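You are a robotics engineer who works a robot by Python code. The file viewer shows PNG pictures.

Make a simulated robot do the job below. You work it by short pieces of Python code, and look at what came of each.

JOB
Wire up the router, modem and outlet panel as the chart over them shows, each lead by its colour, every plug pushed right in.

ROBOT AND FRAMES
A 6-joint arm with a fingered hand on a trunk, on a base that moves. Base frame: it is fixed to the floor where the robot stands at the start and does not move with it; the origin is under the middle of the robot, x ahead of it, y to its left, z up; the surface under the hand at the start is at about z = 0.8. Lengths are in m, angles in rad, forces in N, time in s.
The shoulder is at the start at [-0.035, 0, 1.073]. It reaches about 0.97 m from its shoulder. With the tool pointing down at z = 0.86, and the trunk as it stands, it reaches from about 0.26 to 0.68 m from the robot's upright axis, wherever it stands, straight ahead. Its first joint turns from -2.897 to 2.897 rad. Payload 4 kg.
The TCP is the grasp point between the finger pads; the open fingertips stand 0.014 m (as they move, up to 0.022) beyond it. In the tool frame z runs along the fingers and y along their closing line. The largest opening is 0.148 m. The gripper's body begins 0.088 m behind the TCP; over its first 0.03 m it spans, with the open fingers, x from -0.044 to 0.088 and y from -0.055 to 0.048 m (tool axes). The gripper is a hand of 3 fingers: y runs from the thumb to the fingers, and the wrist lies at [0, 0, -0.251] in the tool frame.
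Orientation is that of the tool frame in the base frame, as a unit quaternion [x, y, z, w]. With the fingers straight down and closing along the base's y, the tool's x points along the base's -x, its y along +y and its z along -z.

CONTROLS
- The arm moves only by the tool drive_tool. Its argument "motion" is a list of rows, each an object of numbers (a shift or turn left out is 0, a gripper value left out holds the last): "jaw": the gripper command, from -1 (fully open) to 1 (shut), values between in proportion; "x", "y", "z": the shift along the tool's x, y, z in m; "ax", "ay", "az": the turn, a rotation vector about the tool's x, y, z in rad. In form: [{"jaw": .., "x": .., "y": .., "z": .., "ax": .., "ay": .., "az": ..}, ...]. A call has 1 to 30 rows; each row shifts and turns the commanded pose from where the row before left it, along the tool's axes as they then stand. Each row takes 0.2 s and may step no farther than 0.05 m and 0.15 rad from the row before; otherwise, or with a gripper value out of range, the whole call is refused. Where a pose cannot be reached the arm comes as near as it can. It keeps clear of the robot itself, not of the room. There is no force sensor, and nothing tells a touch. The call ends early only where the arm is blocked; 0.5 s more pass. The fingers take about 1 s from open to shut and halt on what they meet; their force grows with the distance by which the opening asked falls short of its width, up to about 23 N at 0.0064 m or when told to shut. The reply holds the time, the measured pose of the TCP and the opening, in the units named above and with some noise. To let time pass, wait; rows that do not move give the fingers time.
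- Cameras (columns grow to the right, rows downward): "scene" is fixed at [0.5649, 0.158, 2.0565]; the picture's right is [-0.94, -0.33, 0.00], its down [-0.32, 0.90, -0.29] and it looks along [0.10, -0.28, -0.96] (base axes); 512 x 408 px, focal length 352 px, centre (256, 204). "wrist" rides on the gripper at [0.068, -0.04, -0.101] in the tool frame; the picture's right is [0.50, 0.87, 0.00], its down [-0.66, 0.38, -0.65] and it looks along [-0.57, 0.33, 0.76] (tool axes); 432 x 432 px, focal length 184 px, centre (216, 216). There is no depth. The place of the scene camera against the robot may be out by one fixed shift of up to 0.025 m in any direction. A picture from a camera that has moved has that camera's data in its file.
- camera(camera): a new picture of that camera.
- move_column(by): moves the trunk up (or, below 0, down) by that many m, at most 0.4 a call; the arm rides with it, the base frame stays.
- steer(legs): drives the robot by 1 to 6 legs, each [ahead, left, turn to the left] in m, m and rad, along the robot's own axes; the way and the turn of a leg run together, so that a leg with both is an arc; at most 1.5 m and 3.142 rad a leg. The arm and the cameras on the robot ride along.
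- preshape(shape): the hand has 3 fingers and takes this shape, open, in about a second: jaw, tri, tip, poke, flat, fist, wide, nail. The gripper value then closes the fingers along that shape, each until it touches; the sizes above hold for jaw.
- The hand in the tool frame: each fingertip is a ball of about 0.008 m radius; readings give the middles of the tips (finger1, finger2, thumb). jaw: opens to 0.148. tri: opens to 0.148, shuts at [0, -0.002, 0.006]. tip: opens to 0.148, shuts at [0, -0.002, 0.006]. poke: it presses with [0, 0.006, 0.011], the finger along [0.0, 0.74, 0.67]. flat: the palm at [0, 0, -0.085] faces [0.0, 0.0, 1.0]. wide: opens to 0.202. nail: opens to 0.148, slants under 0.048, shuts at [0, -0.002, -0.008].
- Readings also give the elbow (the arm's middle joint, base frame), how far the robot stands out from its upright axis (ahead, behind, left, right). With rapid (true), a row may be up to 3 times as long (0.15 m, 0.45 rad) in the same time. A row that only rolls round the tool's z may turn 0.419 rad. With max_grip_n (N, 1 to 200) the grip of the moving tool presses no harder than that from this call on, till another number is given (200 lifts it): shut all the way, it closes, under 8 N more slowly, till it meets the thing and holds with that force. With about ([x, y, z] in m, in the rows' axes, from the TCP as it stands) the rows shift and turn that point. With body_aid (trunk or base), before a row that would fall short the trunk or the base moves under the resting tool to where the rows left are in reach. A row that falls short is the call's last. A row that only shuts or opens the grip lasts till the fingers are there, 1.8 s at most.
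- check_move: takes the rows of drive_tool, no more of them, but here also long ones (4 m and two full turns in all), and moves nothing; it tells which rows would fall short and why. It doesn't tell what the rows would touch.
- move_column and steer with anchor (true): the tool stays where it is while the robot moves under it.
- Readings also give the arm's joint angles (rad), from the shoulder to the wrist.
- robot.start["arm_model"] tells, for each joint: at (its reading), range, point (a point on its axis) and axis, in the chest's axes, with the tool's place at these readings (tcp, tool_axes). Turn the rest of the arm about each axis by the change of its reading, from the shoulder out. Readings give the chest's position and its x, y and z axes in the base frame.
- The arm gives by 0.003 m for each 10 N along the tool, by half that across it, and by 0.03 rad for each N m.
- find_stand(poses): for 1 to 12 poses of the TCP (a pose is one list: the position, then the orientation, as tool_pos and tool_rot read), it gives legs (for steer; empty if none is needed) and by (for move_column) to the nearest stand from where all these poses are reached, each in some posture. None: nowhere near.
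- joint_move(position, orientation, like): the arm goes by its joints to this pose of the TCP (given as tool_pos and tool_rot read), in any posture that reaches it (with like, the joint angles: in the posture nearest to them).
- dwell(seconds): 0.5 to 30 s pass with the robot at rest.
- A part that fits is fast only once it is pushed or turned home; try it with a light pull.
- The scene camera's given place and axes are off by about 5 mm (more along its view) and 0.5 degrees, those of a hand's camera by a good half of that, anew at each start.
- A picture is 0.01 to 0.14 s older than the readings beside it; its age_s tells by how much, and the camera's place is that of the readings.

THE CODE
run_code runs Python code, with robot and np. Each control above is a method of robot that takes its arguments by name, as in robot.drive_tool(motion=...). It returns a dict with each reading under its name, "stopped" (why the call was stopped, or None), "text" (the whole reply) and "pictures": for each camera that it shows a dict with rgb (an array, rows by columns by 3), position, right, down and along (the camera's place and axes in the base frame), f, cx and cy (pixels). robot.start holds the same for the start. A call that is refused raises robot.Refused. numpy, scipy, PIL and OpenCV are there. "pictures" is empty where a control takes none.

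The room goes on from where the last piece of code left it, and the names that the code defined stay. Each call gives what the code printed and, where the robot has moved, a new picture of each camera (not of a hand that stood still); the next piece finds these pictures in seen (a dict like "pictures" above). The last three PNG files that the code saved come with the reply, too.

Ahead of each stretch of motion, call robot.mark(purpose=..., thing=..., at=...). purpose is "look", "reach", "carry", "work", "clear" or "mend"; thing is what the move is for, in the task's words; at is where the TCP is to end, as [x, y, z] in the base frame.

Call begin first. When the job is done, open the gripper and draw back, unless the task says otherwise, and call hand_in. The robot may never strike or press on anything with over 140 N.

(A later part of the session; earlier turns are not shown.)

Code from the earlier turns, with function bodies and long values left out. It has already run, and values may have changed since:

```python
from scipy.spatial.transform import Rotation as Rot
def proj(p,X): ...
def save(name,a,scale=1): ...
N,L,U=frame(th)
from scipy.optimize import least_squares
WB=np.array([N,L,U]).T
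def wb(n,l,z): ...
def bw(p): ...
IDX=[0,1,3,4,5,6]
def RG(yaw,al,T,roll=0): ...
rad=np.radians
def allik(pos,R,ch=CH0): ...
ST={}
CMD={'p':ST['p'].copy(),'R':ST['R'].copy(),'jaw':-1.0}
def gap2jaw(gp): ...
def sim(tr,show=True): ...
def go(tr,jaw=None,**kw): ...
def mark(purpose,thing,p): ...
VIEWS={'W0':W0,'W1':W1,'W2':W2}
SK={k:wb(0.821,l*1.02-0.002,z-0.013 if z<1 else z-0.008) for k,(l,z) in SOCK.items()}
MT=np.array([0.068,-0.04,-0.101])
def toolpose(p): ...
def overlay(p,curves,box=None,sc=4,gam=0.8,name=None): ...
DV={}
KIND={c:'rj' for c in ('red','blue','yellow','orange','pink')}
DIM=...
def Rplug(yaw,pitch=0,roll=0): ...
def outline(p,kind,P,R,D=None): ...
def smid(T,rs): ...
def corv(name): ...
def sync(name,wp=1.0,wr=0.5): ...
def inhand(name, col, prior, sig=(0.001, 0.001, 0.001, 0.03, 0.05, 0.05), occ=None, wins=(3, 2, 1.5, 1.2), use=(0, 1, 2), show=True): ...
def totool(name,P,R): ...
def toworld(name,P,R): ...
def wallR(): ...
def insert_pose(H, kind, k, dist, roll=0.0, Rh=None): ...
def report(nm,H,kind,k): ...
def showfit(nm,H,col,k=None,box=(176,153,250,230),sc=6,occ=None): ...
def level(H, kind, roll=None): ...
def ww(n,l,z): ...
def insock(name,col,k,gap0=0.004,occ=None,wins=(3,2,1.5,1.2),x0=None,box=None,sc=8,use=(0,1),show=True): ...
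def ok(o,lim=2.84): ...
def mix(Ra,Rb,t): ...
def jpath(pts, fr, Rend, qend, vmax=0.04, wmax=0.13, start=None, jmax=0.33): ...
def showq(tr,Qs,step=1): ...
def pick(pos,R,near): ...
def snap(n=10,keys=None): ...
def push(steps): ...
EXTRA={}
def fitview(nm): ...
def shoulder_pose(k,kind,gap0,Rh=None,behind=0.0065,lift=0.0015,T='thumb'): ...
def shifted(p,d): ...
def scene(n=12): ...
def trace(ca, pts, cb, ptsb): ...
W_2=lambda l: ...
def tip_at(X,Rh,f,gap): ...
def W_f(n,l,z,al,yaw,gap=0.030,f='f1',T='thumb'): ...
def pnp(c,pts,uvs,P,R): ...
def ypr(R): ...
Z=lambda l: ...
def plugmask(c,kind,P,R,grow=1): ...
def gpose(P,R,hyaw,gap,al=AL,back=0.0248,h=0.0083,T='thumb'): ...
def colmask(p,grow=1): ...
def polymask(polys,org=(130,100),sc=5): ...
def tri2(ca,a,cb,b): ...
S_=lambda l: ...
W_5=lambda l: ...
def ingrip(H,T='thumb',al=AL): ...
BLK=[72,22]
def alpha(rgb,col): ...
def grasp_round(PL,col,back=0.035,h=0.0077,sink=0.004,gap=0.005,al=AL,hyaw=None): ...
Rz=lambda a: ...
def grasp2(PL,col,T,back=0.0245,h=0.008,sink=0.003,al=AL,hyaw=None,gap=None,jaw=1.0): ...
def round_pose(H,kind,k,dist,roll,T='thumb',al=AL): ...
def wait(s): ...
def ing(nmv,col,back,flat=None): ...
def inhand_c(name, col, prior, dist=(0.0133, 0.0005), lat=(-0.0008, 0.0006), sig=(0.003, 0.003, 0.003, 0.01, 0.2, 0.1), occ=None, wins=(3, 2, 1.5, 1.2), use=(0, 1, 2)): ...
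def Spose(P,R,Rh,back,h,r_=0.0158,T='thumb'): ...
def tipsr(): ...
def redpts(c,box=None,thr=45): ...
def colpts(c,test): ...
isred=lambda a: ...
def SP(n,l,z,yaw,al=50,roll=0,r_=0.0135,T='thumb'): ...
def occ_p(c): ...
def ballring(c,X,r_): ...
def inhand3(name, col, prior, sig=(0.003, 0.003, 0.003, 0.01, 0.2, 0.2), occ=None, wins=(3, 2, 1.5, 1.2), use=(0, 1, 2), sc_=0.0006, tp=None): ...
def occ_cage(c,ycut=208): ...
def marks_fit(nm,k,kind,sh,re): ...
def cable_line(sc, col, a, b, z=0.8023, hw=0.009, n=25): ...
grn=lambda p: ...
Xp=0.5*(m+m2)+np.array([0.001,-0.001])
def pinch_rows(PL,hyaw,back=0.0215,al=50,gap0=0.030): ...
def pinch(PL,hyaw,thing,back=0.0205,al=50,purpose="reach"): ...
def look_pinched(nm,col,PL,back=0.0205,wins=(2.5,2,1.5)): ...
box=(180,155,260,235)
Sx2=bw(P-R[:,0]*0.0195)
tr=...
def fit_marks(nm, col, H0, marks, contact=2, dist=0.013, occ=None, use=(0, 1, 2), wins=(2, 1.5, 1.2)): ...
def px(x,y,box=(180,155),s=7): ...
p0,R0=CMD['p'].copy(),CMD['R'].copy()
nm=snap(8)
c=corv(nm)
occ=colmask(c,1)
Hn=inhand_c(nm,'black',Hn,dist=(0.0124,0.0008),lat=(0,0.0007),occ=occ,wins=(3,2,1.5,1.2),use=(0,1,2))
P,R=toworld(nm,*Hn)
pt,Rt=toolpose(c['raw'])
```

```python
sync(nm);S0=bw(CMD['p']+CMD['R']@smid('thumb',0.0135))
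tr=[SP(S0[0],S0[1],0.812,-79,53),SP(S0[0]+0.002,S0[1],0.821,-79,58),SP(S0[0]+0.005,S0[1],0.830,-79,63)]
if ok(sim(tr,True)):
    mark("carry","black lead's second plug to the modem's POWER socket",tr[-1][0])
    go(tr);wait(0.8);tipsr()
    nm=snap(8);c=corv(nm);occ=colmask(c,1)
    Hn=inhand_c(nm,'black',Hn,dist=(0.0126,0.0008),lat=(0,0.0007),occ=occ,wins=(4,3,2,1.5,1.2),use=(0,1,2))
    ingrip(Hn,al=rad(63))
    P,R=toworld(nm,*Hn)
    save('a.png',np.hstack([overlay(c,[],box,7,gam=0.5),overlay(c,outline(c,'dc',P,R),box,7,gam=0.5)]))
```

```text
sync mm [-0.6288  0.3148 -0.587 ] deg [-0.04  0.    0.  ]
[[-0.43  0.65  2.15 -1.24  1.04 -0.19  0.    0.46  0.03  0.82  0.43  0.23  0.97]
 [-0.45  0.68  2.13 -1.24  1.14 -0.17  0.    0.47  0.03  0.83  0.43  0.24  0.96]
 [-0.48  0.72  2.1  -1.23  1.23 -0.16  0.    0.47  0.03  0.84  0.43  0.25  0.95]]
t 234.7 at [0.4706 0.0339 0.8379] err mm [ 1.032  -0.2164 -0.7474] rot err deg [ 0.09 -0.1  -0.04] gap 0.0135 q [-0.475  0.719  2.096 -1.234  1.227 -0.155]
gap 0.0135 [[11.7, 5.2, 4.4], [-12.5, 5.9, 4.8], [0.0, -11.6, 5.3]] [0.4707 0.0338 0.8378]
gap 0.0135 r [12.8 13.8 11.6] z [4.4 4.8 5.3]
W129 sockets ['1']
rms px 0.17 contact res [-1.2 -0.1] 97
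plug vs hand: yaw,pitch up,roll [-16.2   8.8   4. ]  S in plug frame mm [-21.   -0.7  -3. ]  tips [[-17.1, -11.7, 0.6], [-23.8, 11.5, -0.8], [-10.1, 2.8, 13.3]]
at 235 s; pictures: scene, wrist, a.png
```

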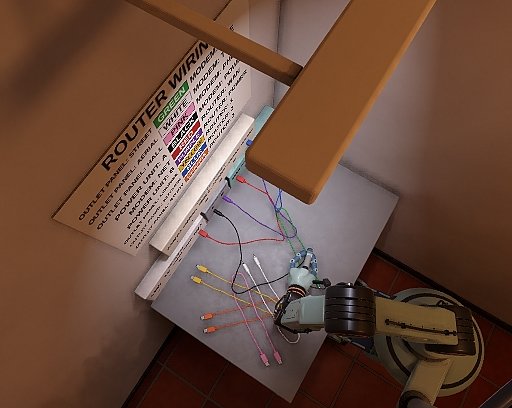

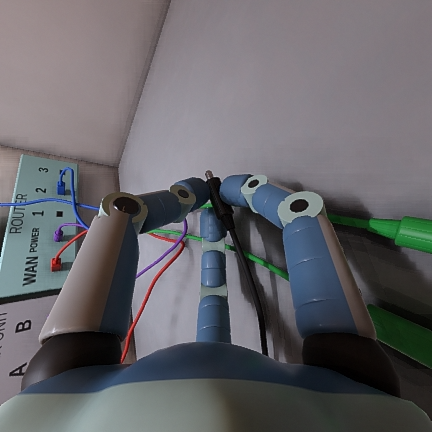

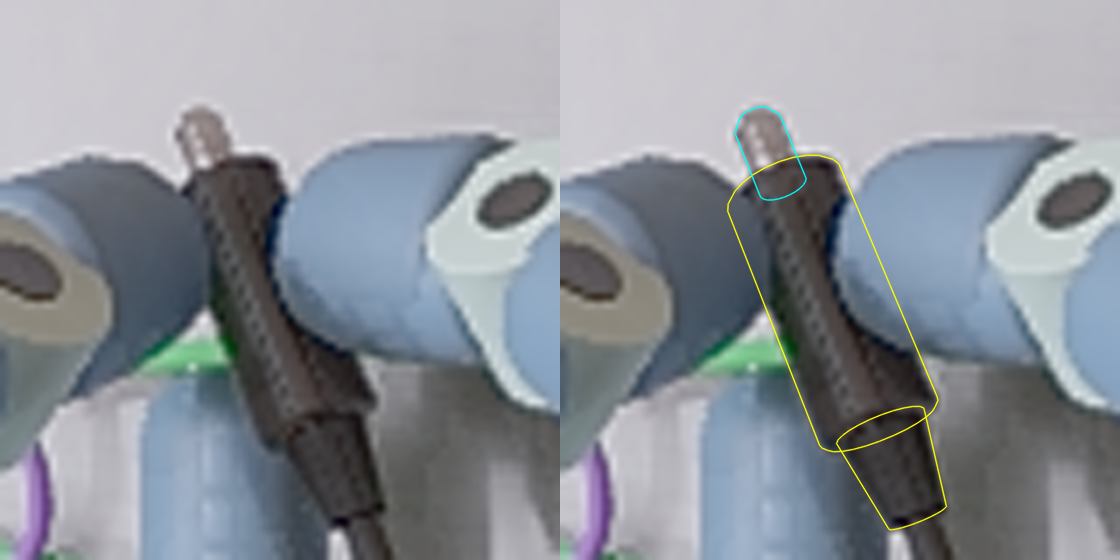

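```python
nm0=nm;c0=c
wait(1.0);tipsr()
nm=snap(8);c=corv(nm);occ=colmask(c,1)
Hm=inhand(nm,'black',Hn,sig=(0.001,0.001,0.001,0.01,0.03,0.03),occ=occ,wins=(2,1.5,1.2),use=(0,1,2))
ingrip(Hm,al=rad(63))
bx2=(195,165,245,240)
A_=overlay(c0,[],bx2,9,gam=0.5);B_=overlay(c,[],bx2,9,gam=0.5)
save('a.png',np.hstack([A_,B_,np.clip(128+2*(B_.astype(float)-A_),0,255)]))
```

```text
gap 0.0135 [[11.7, 5.2, 4.4], [-12.5, 5.9, 4.8], [0.0, -11.6, 5.3]] [0.4707 0.0338 0.8378]
gap 0.0135 r [12.8 13.8 11.6] z [4.4 4.8 5.3]
W130 sockets ['1']
in hand: shift mm [ 0.04  0.08 -0.1 ] roll,pitchdown,yaw deg [ 0.  -0.1 -0.1] n 96 rms px 0.17
plug vs hand: yaw,pitch up,roll [-16.3   8.9   4. ]  S in plug frame mm [-21.   -0.8  -2.9]  tips [[-17.1, -11.8, 0.7], [-23.9, 11.4, -0.7], [-10.1, 2.8, 13.3]]
at 236 s; pictures: scene, wrist, a.png
```

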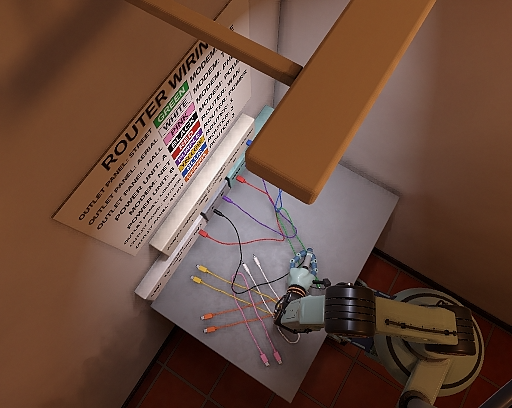

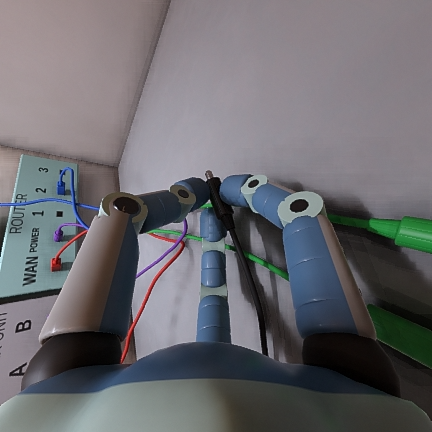

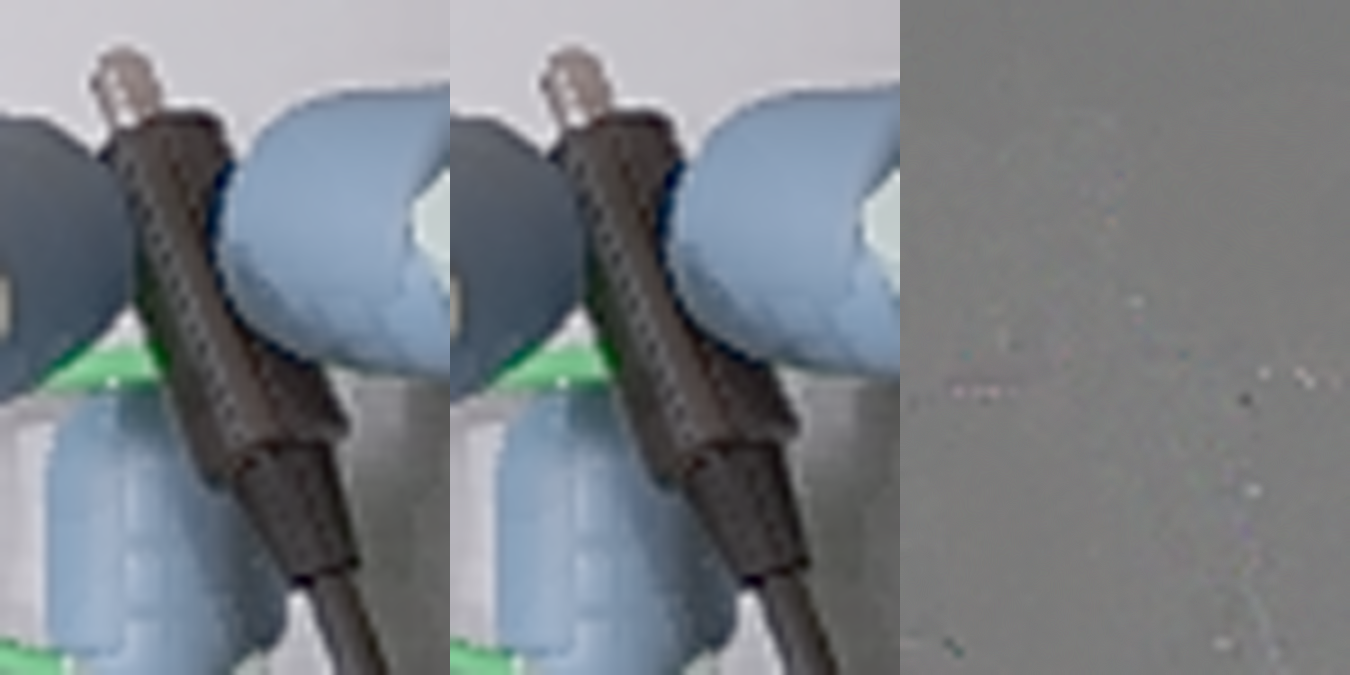

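```python
gl=np.array([wb(*(Xp+np.array([0.81,-0.586])*s),0.802) for s in np.linspace(-0.06,0.08,20)])
save('a.png',np.hstack([overlay(corv('W128'),[(gl,(255,0,255))],(60,130,432,330),3,gam=0.6)]))
save('b.png',np.hstack([overlay(c,[(gl,(255,0,255))],(60,130,432,330),3,gam=0.6)]))
```

```text
at 236 s; pictures: a.png, b.png
```

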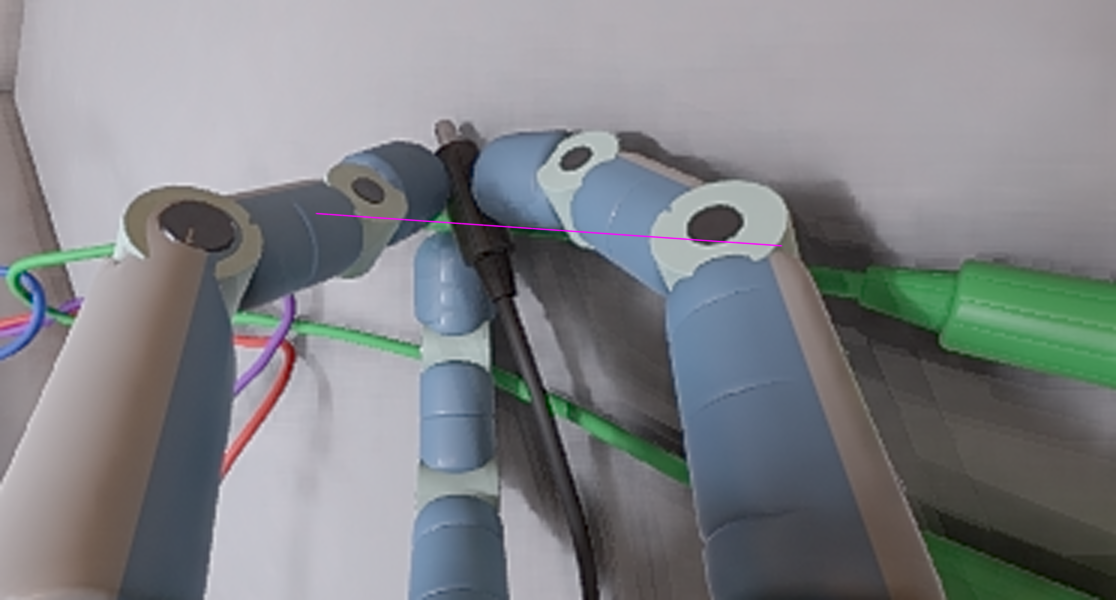

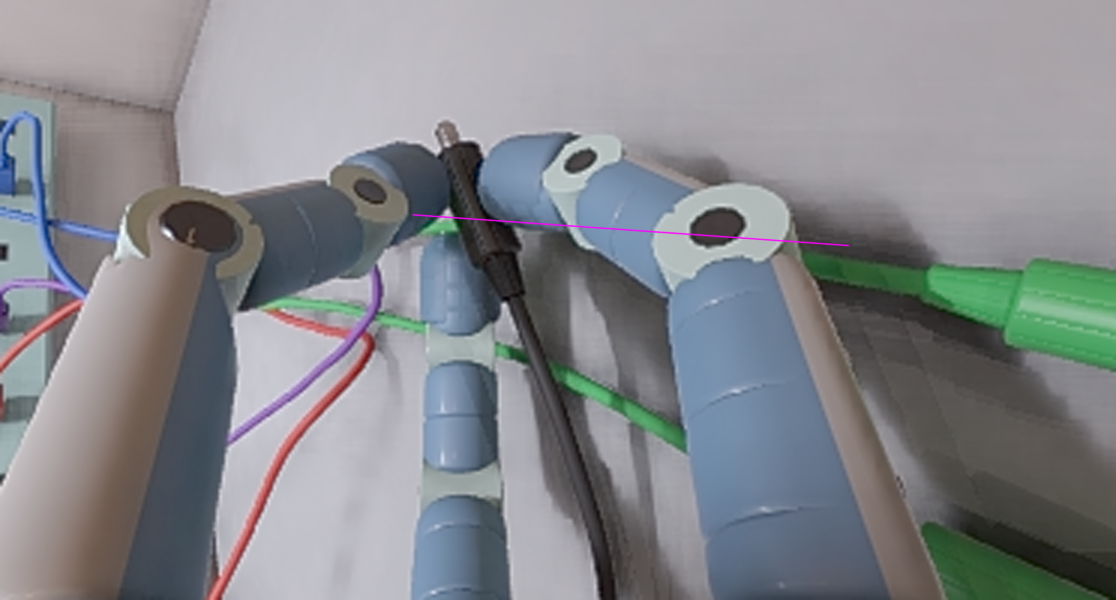

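```python
HK=Hm;sync(nm)
for roll in (-40,-30,-20,-10,0,20):
    p_,R_=round_pose(HK,'dc','MPOWER',0.016,roll,al=rad(54))
    print(roll,[q[IDX].round(2).tolist() for q in allik(p_,R_,ST['ch'])],'cam',bw(p_+R_@MT).round(3),'z',bw(R_[:,2]).round(2))
```

```text
sync mm [ 0.2088 -0.6064 -1.4852] deg [-0.05 -0.03 -0.12]
-40 [[-0.43, 0.63, 1.61, -1.72, 0.58, -1.89], [-0.43, 0.63, 1.61, 1.43, -0.58, 1.25]] cam [0.732 0.233 1.054] z [ 0.78 -0.2  -0.6 ]
-30 [[-0.38, 0.6, 1.65, -1.82, 0.44, -1.68], [-0.38, 0.6, 1.65, 1.32, -0.44, 1.47]] cam [0.732 0.211 1.052] z [ 0.78 -0.1  -0.62]
-20 [[-0.33, 0.57, 1.69, -2.07, 0.31, -1.33], [-0.33, 0.57, 1.69, 1.07, -0.31, 1.81]] cam [0.732 0.189 1.046] z [ 0.77  0.01 -0.63]
-10 [[-0.28, 0.56, 1.73, -2.61, 0.24, -0.7], [-0.28, 0.56, 1.73, 0.54, -0.24, 2.44]] cam [0.732 0.168 1.037] z [ 0.77  0.12 -0.62]
0 [] cam [0.732 0.15  1.024] z [ 0.77  0.23 -0.59]
20 [[-0.13, 0.59, 1.78, -0.65, -0.53, -2.38], [-0.13, 0.59, 1.78, 2.49, 0.53, 0.76]] cam [0.733 0.121 0.99 ] z [ 0.77  0.42 -0.48]
at 236 s; pictures: none, as the robot has not moved
```

```python
pe,Re=round_pose(HK,'dc','MPOWER',0.016,-22,al=rad(54))
qe=pick(pe,Re,np.array([-0.33,0.57,0,1.69,-2.07,0.31,-1.33]))
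pts=[wb(0.50,0.035,0.875),wb(0.60,0.07,0.95),wb(0.70,0.16,0.975),pe+ww(-16,-8,22),pe]
tr,Qs=jpath(pts,[0.08,0.40,0.82,0.98,1.0],Re,qe)
showq(tr,Qs);print([ypr(R@HK[1])[:2].tolist() for p,R in tr])
```

```text
[-0.46  0.66  2.11 -1.26  1.2  -0.19] [0.482 0.033 0.854] wrist [0.43 0.25 0.98] z [ 0.2  -0.85 -0.48]
[-0.44  0.55  2.13 -1.31  1.14 -0.28] [0.507 0.037 0.882] wrist [0.44 0.24 1.02] z [ 0.27 -0.8  -0.53]
[-0.43  0.46  2.14 -1.37  1.07 -0.38] [0.533 0.044 0.906] wrist [0.44 0.23 1.05] z [ 0.36 -0.74 -0.57]
[-0.41  0.4   2.14 -1.43  1.   -0.48] [0.558 0.053 0.926] wrist [0.45 0.22 1.07] z [ 0.43 -0.68 -0.59]
[-0.39  0.36  2.12 -1.49  0.93 -0.58] [0.581 0.062 0.941] wrist [0.45 0.22 1.09] z [ 0.5  -0.62 -0.61]
[-0.37  0.34  2.11 -1.55  0.86 -0.67] [0.602 0.071 0.951] wrist [0.46 0.21 1.1 ] z [ 0.56 -0.56 -0.61]
[-0.36  0.33  2.09 -1.6   0.8  -0.76] [0.62  0.082 0.957] wrist [0.47 0.21 1.11] z [ 0.61 -0.5  -0.62]
[-0.35  0.33  2.07 -1.65  0.74 -0.84] [0.636 0.094 0.962] wrist [0.47 0.2  1.12] z [ 0.65 -0.44 -0.62]
[-0.35  0.33  2.05 -1.7   0.68 -0.92] [0.65  0.107 0.967] wrist [0.48 0.2  1.12] z [ 0.68 -0.38 -0.62]
[-0.34  0.33  2.03 -1.75  0.63 -1.  ] [0.664 0.121 0.97 ] wrist [0.49 0.2  1.13] z [ 0.71 -0.33 -0.62]
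[-0.33  0.34  2.   -1.8   0.57 -1.08] [0.678 0.136 0.973] wrist [0.49 0.2  1.13] z [ 0.73 -0.27 -0.63]
[-0.33  0.35  1.96 -1.85  0.52 -1.16] [0.694 0.153 0.975] wrist [0.5  0.21 1.13] z [ 0.75 -0.21 -0.62]
[-0.33  0.38  1.91 -1.89  0.46 -1.23] [0.71  0.173 0.974] wrist [0.52 0.21 1.13] z [ 0.77 -0.15 -0.62]
[-0.34  0.42  1.86 -1.94  0.41 -1.31] [0.726 0.196 0.969] wrist [0.53 0.22 1.13] z [ 0.78 -0.09 -0.62]
[-0.35  0.48  1.78 -1.98  0.36 -1.37] [0.746 0.221 0.958] wrist [0.55 0.23 1.11] z [ 0.78 -0.03 -0.63]
[-0.34  0.55  1.71 -2.    0.34 -1.41] [0.763 0.232 0.941] wrist [0.57 0.23 1.1 ] z [ 0.78 -0.01 -0.63]
[-0.34  0.57  1.68 -2.    0.34 -1.42] [0.768 0.234 0.932] wrist [0.57 0.24 1.09] z [ 0.77 -0.01 -0.63]
[[-93.8, 6.9], [-89.0, 3.3], [-82.6, 0.6], [-75.7, -1.0], [-68.8, -1.7], [-62.0, -1.9], [-55.3, -1.7], [-48.6, -1.4], [-42.0, -1.1], [-35.4, -0.7], [-28.9, -0.3], [-22.3, 0.1], [-15.8, 0.5], [-9.2, 0.6], [-2.8, 0.5], [-0.0, 0.3], [0.5, 0.0]]
at 236 s; pictures: none, as the robot has not moved
```

```python
mark("carry","black lead's second plug to the modem's POWER socket",pe)
go(tr);tipsr()
nm=snap(8);c=corv(nm);save('b.png',c['rgb'],2)
BLK[:]=[72,22]
occ=colmask(c,1)
Hn=inhand_c(nm,'black',HK,dist=(0.0122,0.0008),lat=(0,0.0007),occ=occ,wins=(5,4,3,2,1.5,1.2),use=(0,1,2))
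ingrip(Hn,al=rad(54));report(nm,Hn,'dc','MPOWER')
bx=(185,150,255,235)
save('a.png',np.hstack([overlay(c,[],bx,8,gam=0.5),showfit(nm,Hn,'black','MPOWER',bx,8,occ)]))
```

```text
t 240.3 at [0.7682 0.2354 0.9336] err mm [-0.0359  0.9946  1.7886] rot err deg [ 0.21  0.27 -0.07] gap 0.0135 q [-0.34   0.576  1.679 -1.986  0.332 -1.433]
gap 0.0135 r [12.8 14.1 11.6] z [4.4 5.2 5.3]
W131 sockets ['LINE', 'MPOWER']
rms px 0.21 contact res [-0.6  0.3] 59
plug vs hand: yaw,pitch up,roll [-13.5   1.5   1.5]  S in plug frame mm [-20.8  -0.3  -3.2]  tips [[-17.3, -11.4, 0.3], [-23.3, 11.8, -2.0], [-9.4, 2.8, 12.8]]
W131 tip-socket mm (in,left,up) [-15.42  -0.14   1.32] yaw,pitch up,roll deg [  2.9  -0.1 -20.4]
at 240 s; pictures: scene, wrist, b.png, a.png
```

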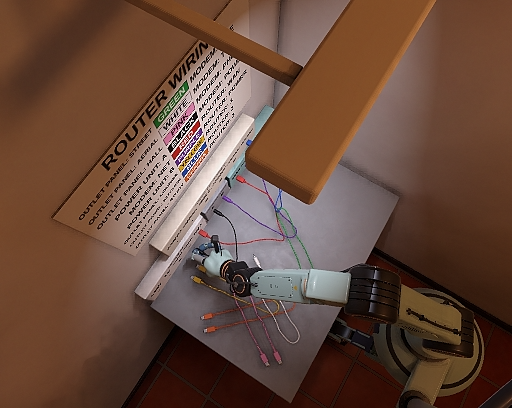

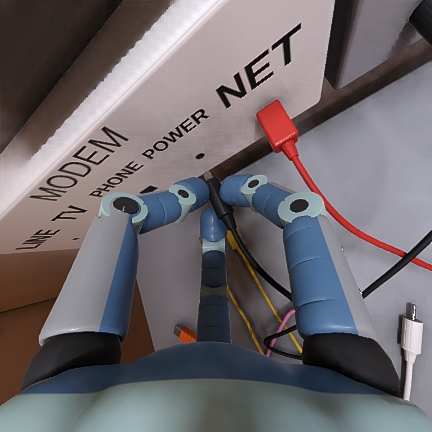

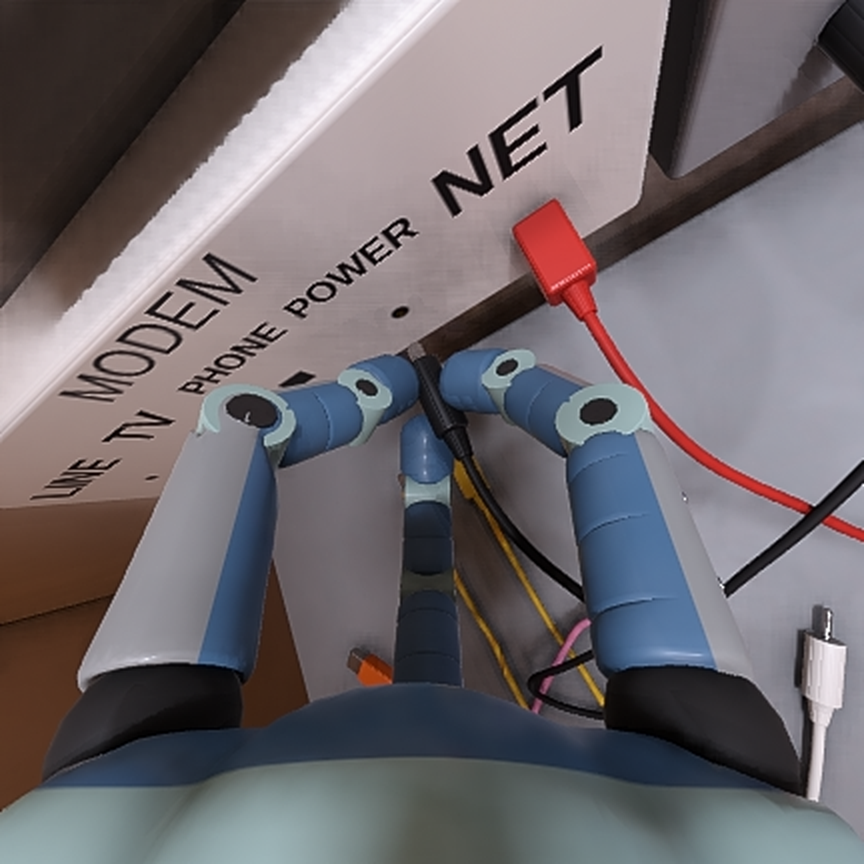

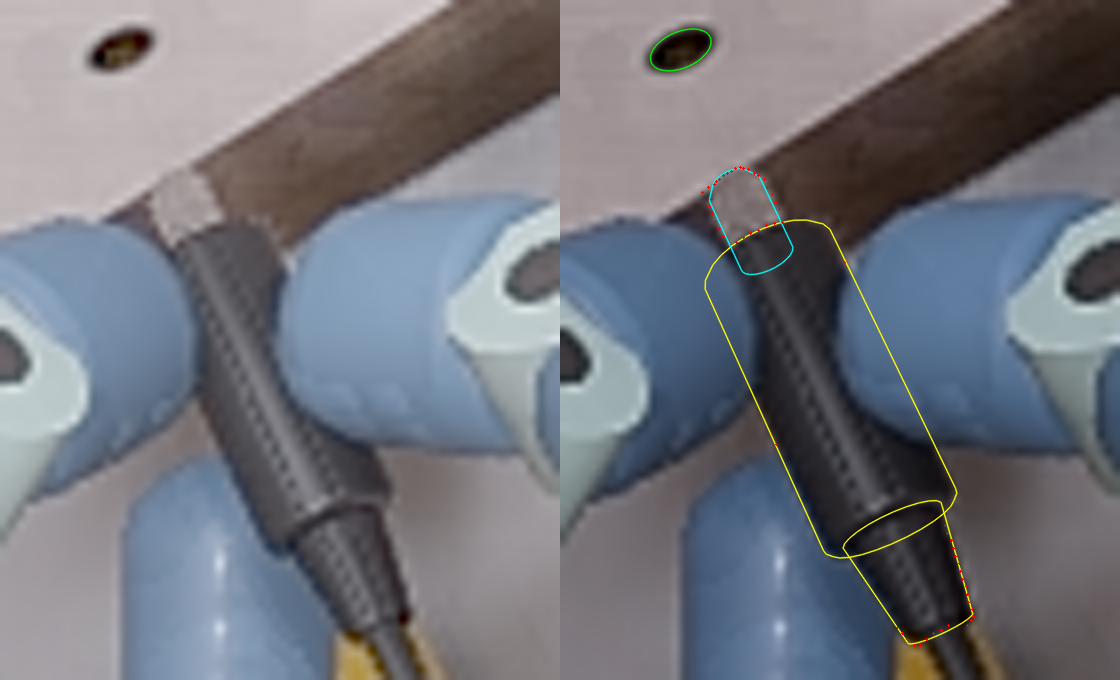

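```python
print(c['rgb'][195:215:4,208:228:3].mean(-1).round())
BLK[:]=[46,14]
Hn=inhand_c(nm,'black',Hn,dist=(0.0122,0.0008),lat=(0,0.0007),occ=occ_cage(c,212),wins=(2,1.5,1.2),use=(0,1,2))
ingrip(Hn,al=rad(54));report(nm,Hn,'dc','MPOWER')
save('a.png',np.hstack([overlay(c,[],bx,8,gam=0.5),showfit(nm,Hn,'black','MPOWER',bx,8,occ_cage(c,212))]))
```

```text
[[54. 21. 29. 40. 63. 85. 87.]
 [32. 17. 30. 64. 23. 67. 77.]
 [51. 22. 25. 52. 57. 29. 25.]
 [51. 61. 19. 27. 40. 39. 22.]
 [74. 69. 61. 23. 36. 69. 24.]]
rms px 0.22 contact res [-0.7 -0.4] 102
plug vs hand: yaw,pitch up,roll [-13.3   1.6   1.5]  S in plug frame mm [-21.2  -0.8  -2.6]  tips [[-17.8, -11.9, 0.9], [-23.7, 11.3, -1.4], [-9.8, 2.2, 13.4]]
W131 tip-socket mm (in,left,up) [-15.05   0.2    0.59] yaw,pitch up,roll deg [  3.1  -0.1 -20.4]
at 240 s; pictures: a.png
```

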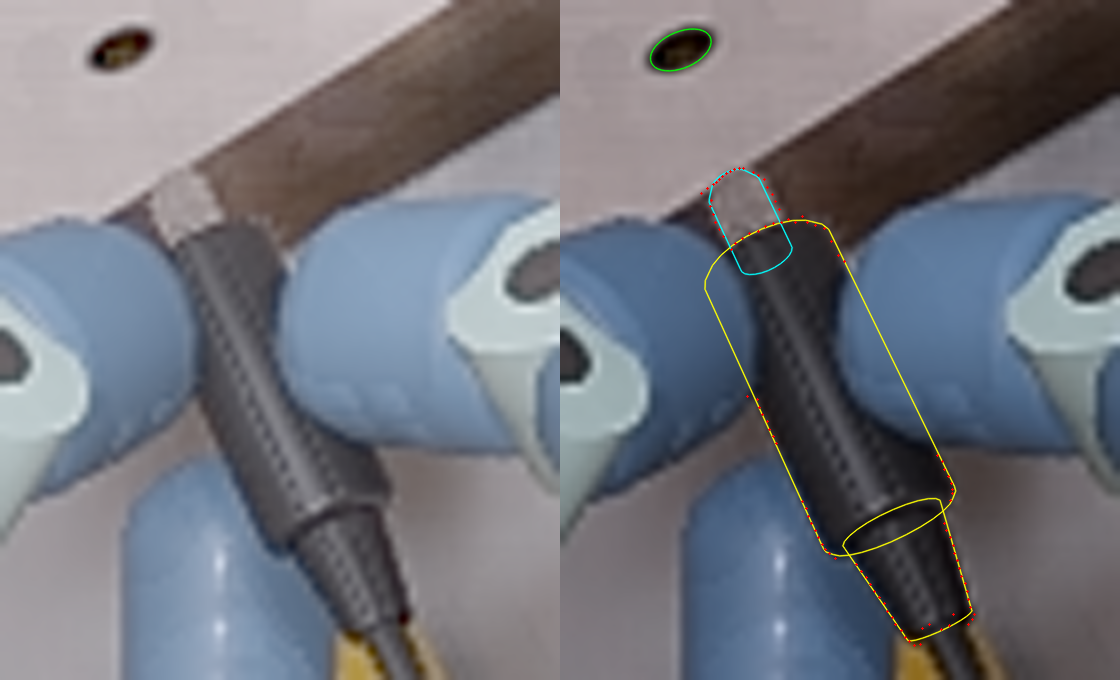

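```python
HK=Hn
def aim_round(nm,H,col,k,depth=2.5,bias=(0,0),name=None):
    kind=KIND[col];sync(nm)
    pi_,Ri=insert_pose(H,kind,k,0.0,Rh=level(H,kind));pi_=pi_+ww(0,*bias)
    tr=[(pi_+ww(-7,0,0),mix(CMD['R'],Ri,0.7)),(pi_+ww(-2.5,0,0),Ri),(pi_+ww(depth,0,0),Ri)]
    if Rot.from_matrix(CMD['R'].T@Ri).magnitude()>0.17: tr=[(0.5*(CMD['p']+tr[0][0]),mix(CMD['R'],Ri,0.35))]+tr
    if not ok(sim(tr,False)): return False
    mark("work",f"{col} lead's plug into socket {name or k}",pi_+ww(DIM[kind]['Lt']*1000,0,0));go(tr);tipsr();return True
aim_round(nm,HK,'black','MPOWER',2.5,name="POWER of the modem")
nm=snap(8);c=corv(nm);occ=occ_cage(c,212)
HK2=inhand_c(nm,'black',HK,dist=(0.0122,0.0008),lat=(0,0.0007),occ=occ,wins=(3,2,1.5,1.2),use=(0,1))
ingrip(HK2,al=rad(54));report(nm,HK2,'dc','MPOWER');report(nm,HK,'dc','MPOWER');sync(nm,0,0)
save('a.png',np.hstack([overlay(c,[],bx,8,gam=0.5),showfit(nm,HK2,'black','MPOWER',bx,8,occ)]))
```

```text
sync mm [ 0.9348 -1.2873  0.8918] deg [ 0.19  0.28 -0.03]
t 241.2 at [0.7865 0.2359 0.9306] err mm [-0.3226  1.2287 -1.4816] rot err deg [ 0.05  0.03 -0.09] gap 0.0135 q [-0.349  0.62   1.593 -1.798  0.358 -1.585]
gap 0.0135 r [13.5 14.1 11.6] z [5.6 5.2 5.3]
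W132 sockets []
rms px 0.18 contact res [-0.8 -0.4] 80
plug vs hand: yaw,pitch up,roll [-14.7   3.7   1.5]  S in plug frame mm [-20.4  -0.8  -2.7]  tips [[-16.9, -11.8, -1.5], [-23.1, 11.2, -1.3], [-8.5, 2.5, 12.9]]
W132 tip-socket mm (in,left,up) [ 0.38 -0.59 -0.78] yaw,pitch up,roll deg [ -0.4   2.3 -20.3]
W132 tip-socket mm (in,left,up) [ 1.29 -0.4  -2.08] yaw,pitch up,roll deg [  0.1  -0.1 -20.3]
sync mm [-1.197  -0.4599 -2.0182] deg [ 0.07  0.08 -0.01]
at 241 s; pictures: scene, wrist, a.png
```

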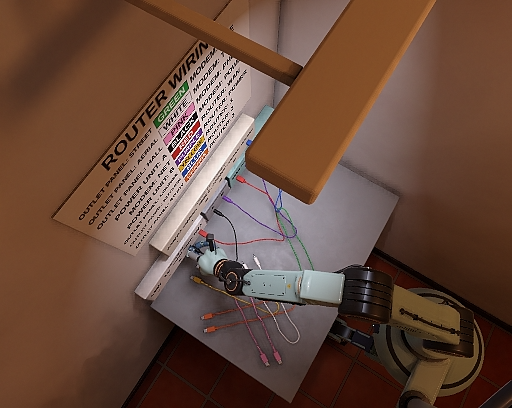

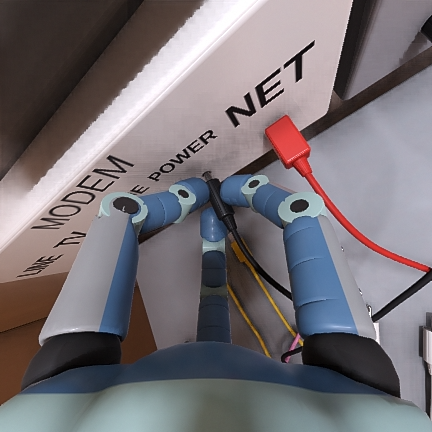

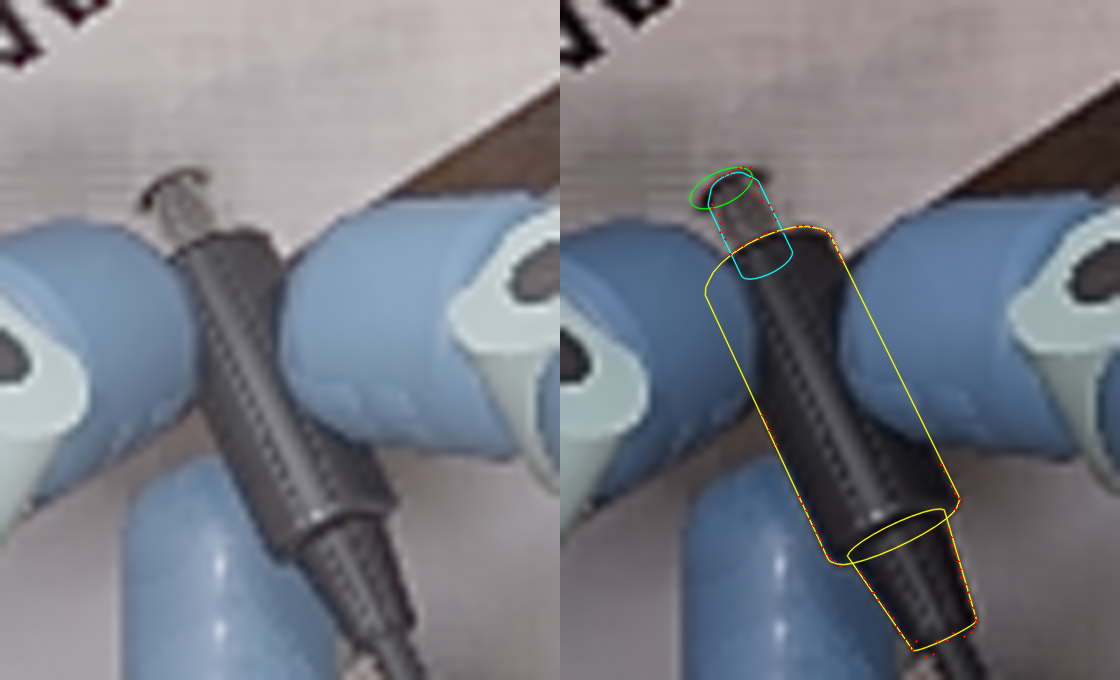

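```python
push([(0,0.2,1.8),(2.5,0.3,2.2),(5,0.3,2.3)]);tipsr()
nm=snap(8);c=corv(nm);occ=occ_cage(c,212)
HK3=inhand_c(nm,'black',HK2,dist=(0.0122,0.0008),lat=(0,0.0007),occ=occ,wins=(3,2,1.5,1.2),use=(0,1))
ingrip(HK3,al=rad(54));report(nm,HK3,'dc','MPOWER');sync(nm,0,0)
save('a.png',np.hstack([overlay(c,[],bx,8,gam=0.5),showfit(nm,HK3,'black','MPOWER',bx,8,occ)]))
```

```text
t 242.3 at [0.7916 0.2366 0.9345] err mm [-0.2371  1.5392  0.1184] rot err deg [ 0.05  0.03 -0.09] gap 0.0135 q [-0.347  0.625  1.571 -1.758  0.353 -1.628]
gap 0.0135 r [13.5 14.1 11.6] z [5.6 5.2 5.3]
W133 sockets []
rms px 0.21 contact res [-0.5  0.1] 48
plug vs hand: yaw,pitch up,roll [-15.7   5.1   1.6]  S in plug frame mm [-20.7  -0.4  -4. ]  tips [[-17.1, -11.3, -2.9], [-23.6, 11.5, -2.6], [-8.5, 3.0, 11.3]]
W133 tip-socket mm (in,left,up) [5.17 0.23 5.8 ] yaw,pitch up,roll deg [ -0.9   4.  -20.1]
sync mm [-1.562   0.2     0.0737] deg [ 0.13  0.07 -0.05]
at 242 s; pictures: scene, wrist, a.png
```

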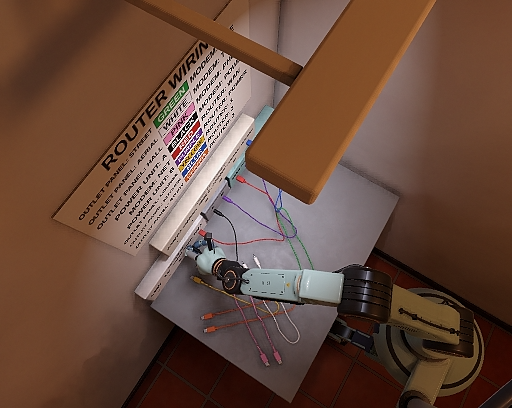

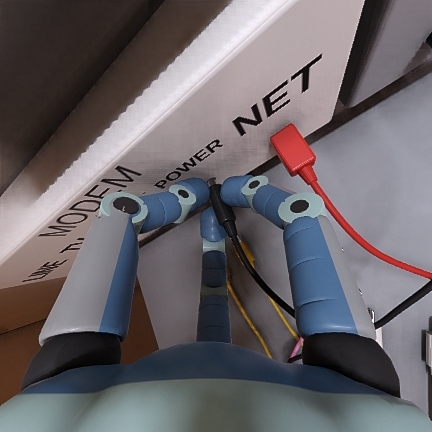

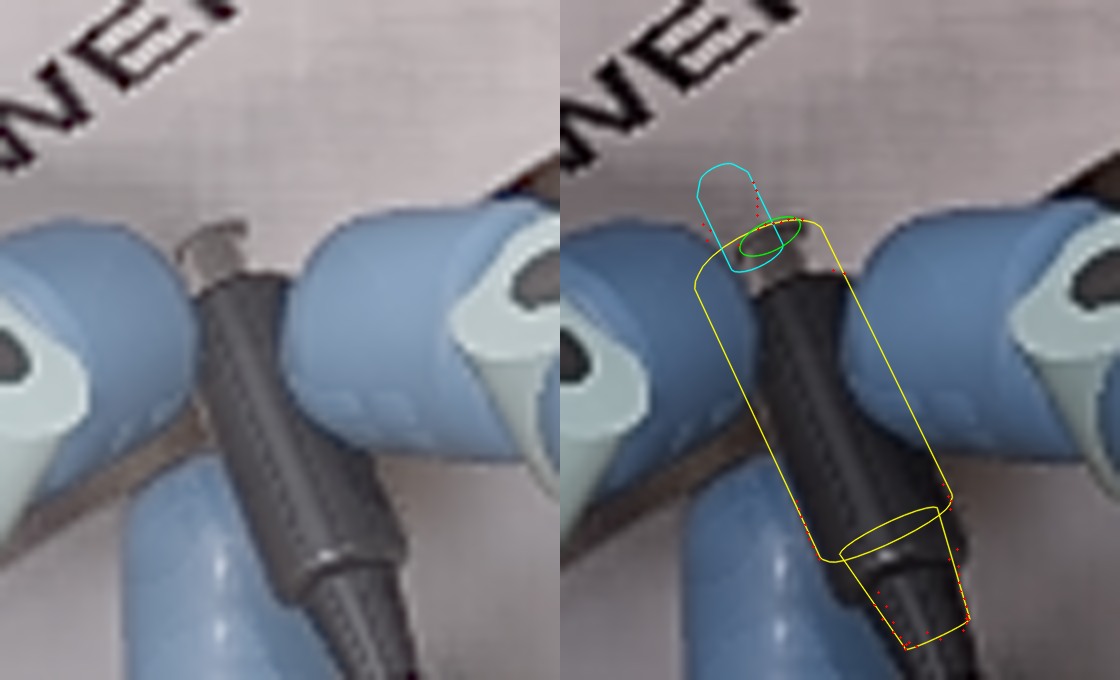

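```python
def pin_view(nm,k,uv):
    EXTRA.setdefault(nm,[]).append((SK[k],np.array(uv)));fitview(nm)
pin_view(nm,'MPOWER',(185+211.5/8,150+241/8));c=corv(nm);print(DV[nm])
bx=(185,160,255,250)
x,P,R,im=insock(nm,'black','MPOWER',gap0=0.0075,occ=occ_cage(c,214),box=bx,sc=8,x0=[0.0075,0,0,0,0],wins=(4,3,2,1.5,1.2))
ingrip(totool(nm,P,R@Rot.from_rotvec([rad(-21),0,0]).as_matrix()),al=rad(54))
save('a.png',np.hstack([overlay(c,[],bx,8,gam=0.5),im]))
```

```text
[ 0.0001 -0.     -0.     -0.0001 -0.0003 -0.0001]
W133 MPOWER gap mm 7.31 +- 0.31 yaw,pitch up [-2.1 -4.2] [0.7 2.1] off [0.18 0.12] n 71 rms 0.19
plug vs hand: yaw,pitch up,roll [-13.8  -2.9   0.8]  S in plug frame mm [-16.2  -1.5  -2.2]  tips [[-13.0, -12.6, -0.8], [-18.9, 10.5, -1.0], [-6.1, 1.4, 14.7]]
at 242 s; pictures: a.png
```

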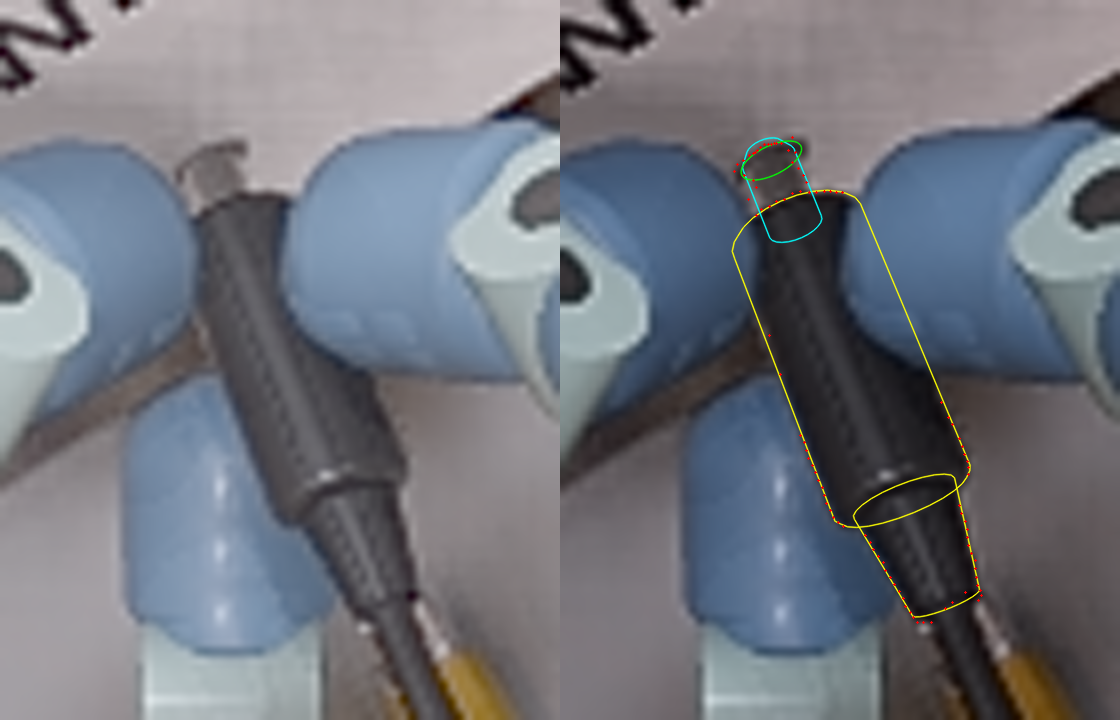

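```python
p0,R0=CMD['p'].copy(),CMD['R'].copy()
go([(p0+ww(-0.3,-0.6,-0.8),R0),(p0+ww(0,-0.6,-1.0),R0),(p0+ww(0,-0.6,-1.0),R0),(p0+ww(3,-0.6,-0.8),R0),(p0+ww(6,-0.6,-0.6),R0)],jaw=gap2jaw(0.0078),max_grip_n=8);tipsr()
nm=snap(8);c=corv(nm)
x,P,R,im=insock(nm,'black','MPOWER',gap0=0.005,occ=occ_cage(c,214),box=bx,sc=8,x0=[0.005,0,0,0,0],wins=(4,3,2,1.5,1.2))
ingrip(totool(nm,P,R@Rot.from_rotvec([rad(-21),0,0]).as_matrix()),al=rad(54));sync(nm,0,0)
save('a.png',np.hstack([overlay(c,[],bx,8,gam=0.5),im]))
```

```text
t 243.8 at [0.795  0.2358 0.9343] err mm [-2.7876  1.3426  0.5184] rot err deg [ 0.05  0.03 -0.09] gap 0.0129 q [-0.344  0.634  1.553 -1.737  0.349 -1.653]
gap 0.0129 r [11.9 11.8  8.6] z [3.9 4.7 2.5]
W134 sockets []
W134 MPOWER gap mm 5.2 +- 0.29 yaw,pitch up [-3.  -5.1] [0.8 2.2] off [0.1  0.13] n 67 rms 0.18
plug vs hand: yaw,pitch up,roll [-14.3  -4.2   0.8]  S in plug frame mm [-14.5  -1.7  -2.8]  tips [[-12.9, -11.3, -0.3], [-16.5, 8.9, -0.0], [-8.7, 0.3, 13.2]]
sync mm [-3.5275  0.3978  0.332 ] deg [0.11 0.08 0.01]
at 244 s; pictures: scene, wrist, a.png
```

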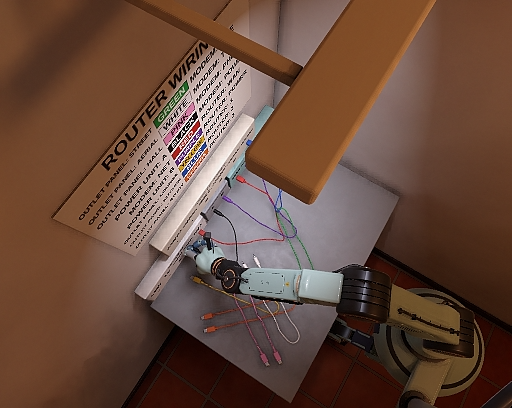

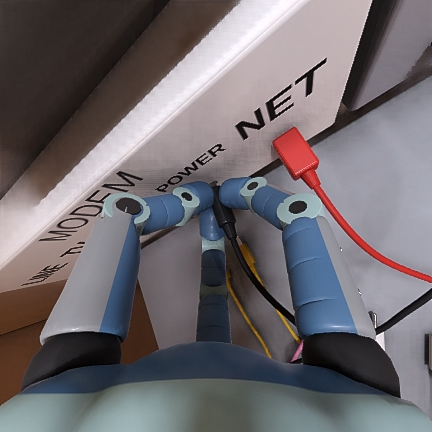

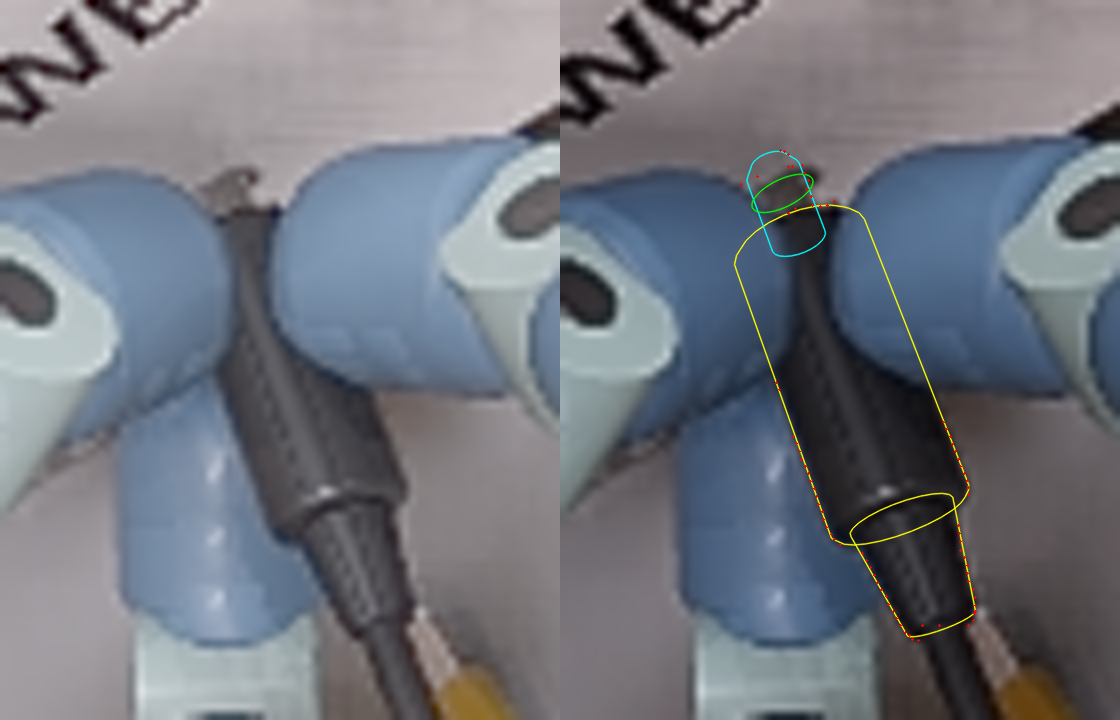

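```python
push([(0.5,-1.4,-2.2),(3,-1.4,-2.2)]);tipsr()
nm=snap(8);c=corv(nm)
x,P,R,im=insock(nm,'black','MPOWER',gap0=0.003,occ=occ_cage(c,214),box=bx,sc=8,x0=[0.003,0,0,0,0],wins=(4,3,2,1.5,1.2))
ingrip(totool(nm,P,R@Rot.from_rotvec([rad(-21),0,0]).as_matrix()),al=rad(54));sync(nm,0,0)
save('a.png',np.hstack([overlay(c,[],bx,8,gam=0.5),im]))
```

```text
t 244.5 at [0.7977 0.2343 0.9327] err mm [-3.0882  1.1846  1.1184] rot err deg [ 0.16 -0.12  0.16] gap 0.0134 q [-0.34   0.639  1.546 -1.738  0.344 -1.655]
gap 0.0134 r [11.9 12.   8. ] z [3.9 5.3 3.6]
W135 sockets []
W135 MPOWER gap mm 4.49 +- 0.18 yaw,pitch up [0.2 0.7] [0.7 1.9] off [0.34 0.12] n 75 rms 0.16
plug vs hand: yaw,pitch up,roll [-13.5   2.2   0.7]  S in plug frame mm [-13.8  -1.   -2.6]  tips [[-12.0, -10.7, -0.2], [-15.1, 9.5, -0.4], [-5.8, 1.5, 11.5]]
sync mm [-4.8355  1.6544  0.5254] deg [ 0.17 -0.06  0.16]
at 245 s; pictures: scene, wrist, a.png
```

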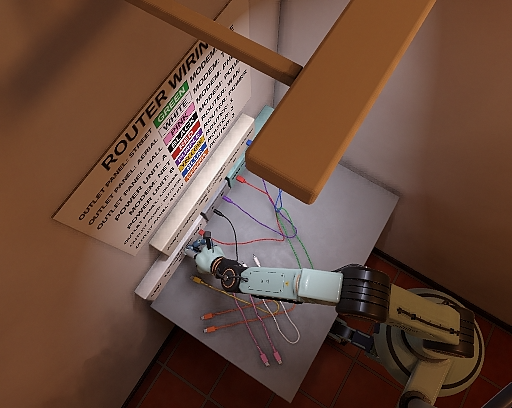

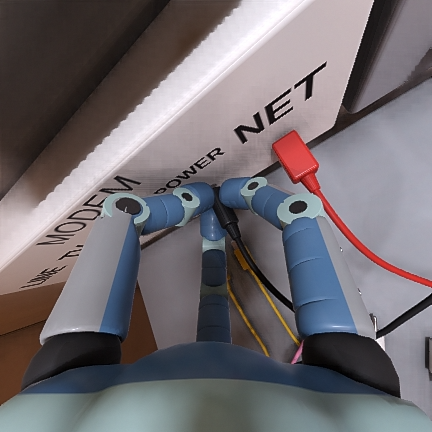

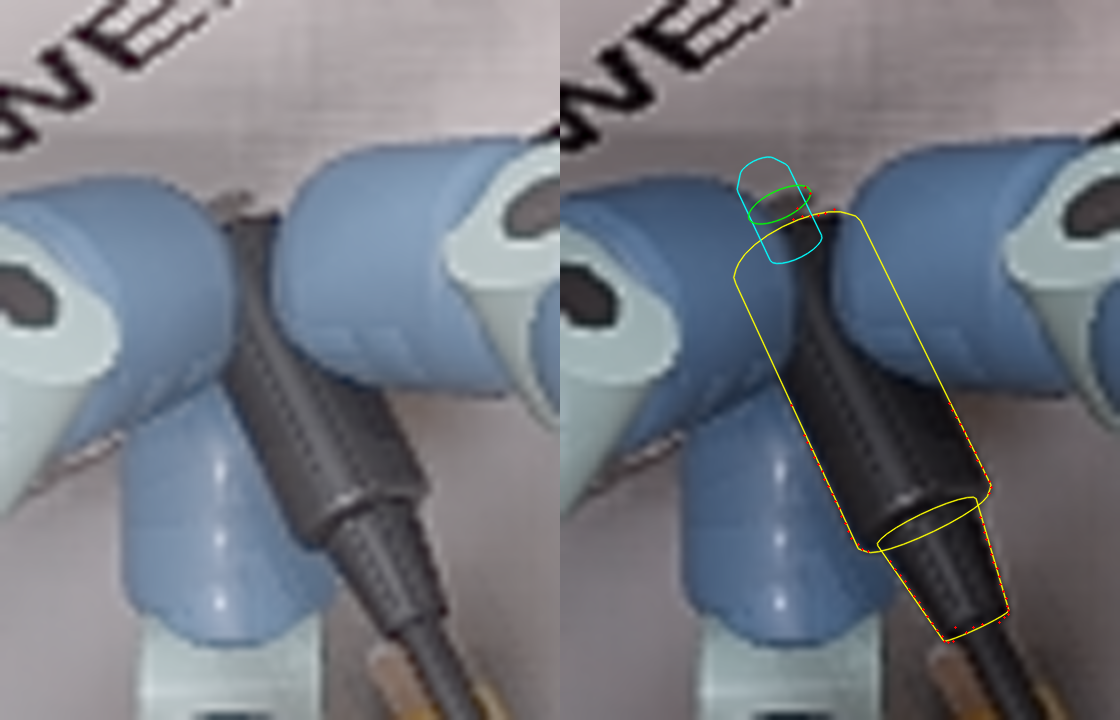

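```python
def shoulder_push(k,col,gap0,Rs,thing,unload=4.5,push_=None,opengap=0.019,lat=(0,0)):
    kind=KIND[col];p0,R0=CMD['p'].copy(),CMD['R'].copy()
    ps=shoulder_pose(k,kind,gap0,Rh=Rs,behind=0.0075,lift=-0.0042)+ww(0,*lat)
    a=p0+ww(-unload,0,0);s0=a+R0@smid('thumb',0.016);s1=ps+Rs@smid('thumb',0.016)
    n=max(2,int(np.ceil(Rot.from_matrix(R0.T@Rs).magnitude()/0.12)))
    mid=[]
    for i in range(1,n+1):
        Ri=mix(R0,Rs,i/n);mid.append((s0+(s1-s0)*i/n-Ri@smid('thumb',0.016),Ri))
    d=(gap0*1000+8) if push_ is None else push_
    tr=[(a,R0),(a,R0)]+mid+[(ps,Rs),(ps+ww(0.5,0,0),Rs),(ps+ww(d*0.5,0,0.3),Rs),(ps+ww(d,0,0.8),Rs)]
    if not ok(sim(tr,False)): return False
    mark("work",thing,ps+ww(gap0*1000+1,0,0))
    go(tr,jaw=[None,gap2jaw(opengap)]+[None]*n+[gap2jaw(0.003),None,None,None],max_grip_n=15);tipsr();return True
def show_seat(nm,col,k):
    c=corv(nm);pt,Rt=toolpose(c['raw']);print([((pt+Rt@np.array(t)-SK[k])@wallR()*1000).round(1) for t in ST['tips']]);sync(nm,0,0)
    bx=(180,150,250,230)
    save('a.png',np.hstack([overlay(c,[],bx,9,gam=0.55),overlay(c,outline(c,KIND[col],SK[k],wallR()),bx,9,gam=0.55)]))
Rs=wallR()@WB.T@RG(0,rad(65),'thumb',rad(-14))
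shoulder_push('MPOWER','black',0.0045,Rs,"black lead's plug into socket POWER of the modem",lat=(-0.7,0))
nm=snap(8);show_seat(nm,'black','MPOWER')
```

```text
t 247.7 at [0.7775 0.2347 0.9304] err mm [-5.721   2.1782  1.768 ] rot err deg [-0.03  0.06 -0.11] gap 0.0098 q [-0.389  0.667  1.733 -2.361  0.702 -0.764]
gap 0.0098 r [10.9 11.3  6.8] z [4.  3.9 3. ]
W136 sockets []
[array([-36.8,  -9.5,  -1.9]), array([-36.5,   8.4,  -5.3]), array([-31.9,   1.9,   8.5])]
sync mm [-6.9929  0.5834  0.0766] deg [-0.02  0.08 -0.06]
at 248 s; pictures: scene, wrist, a.png
```

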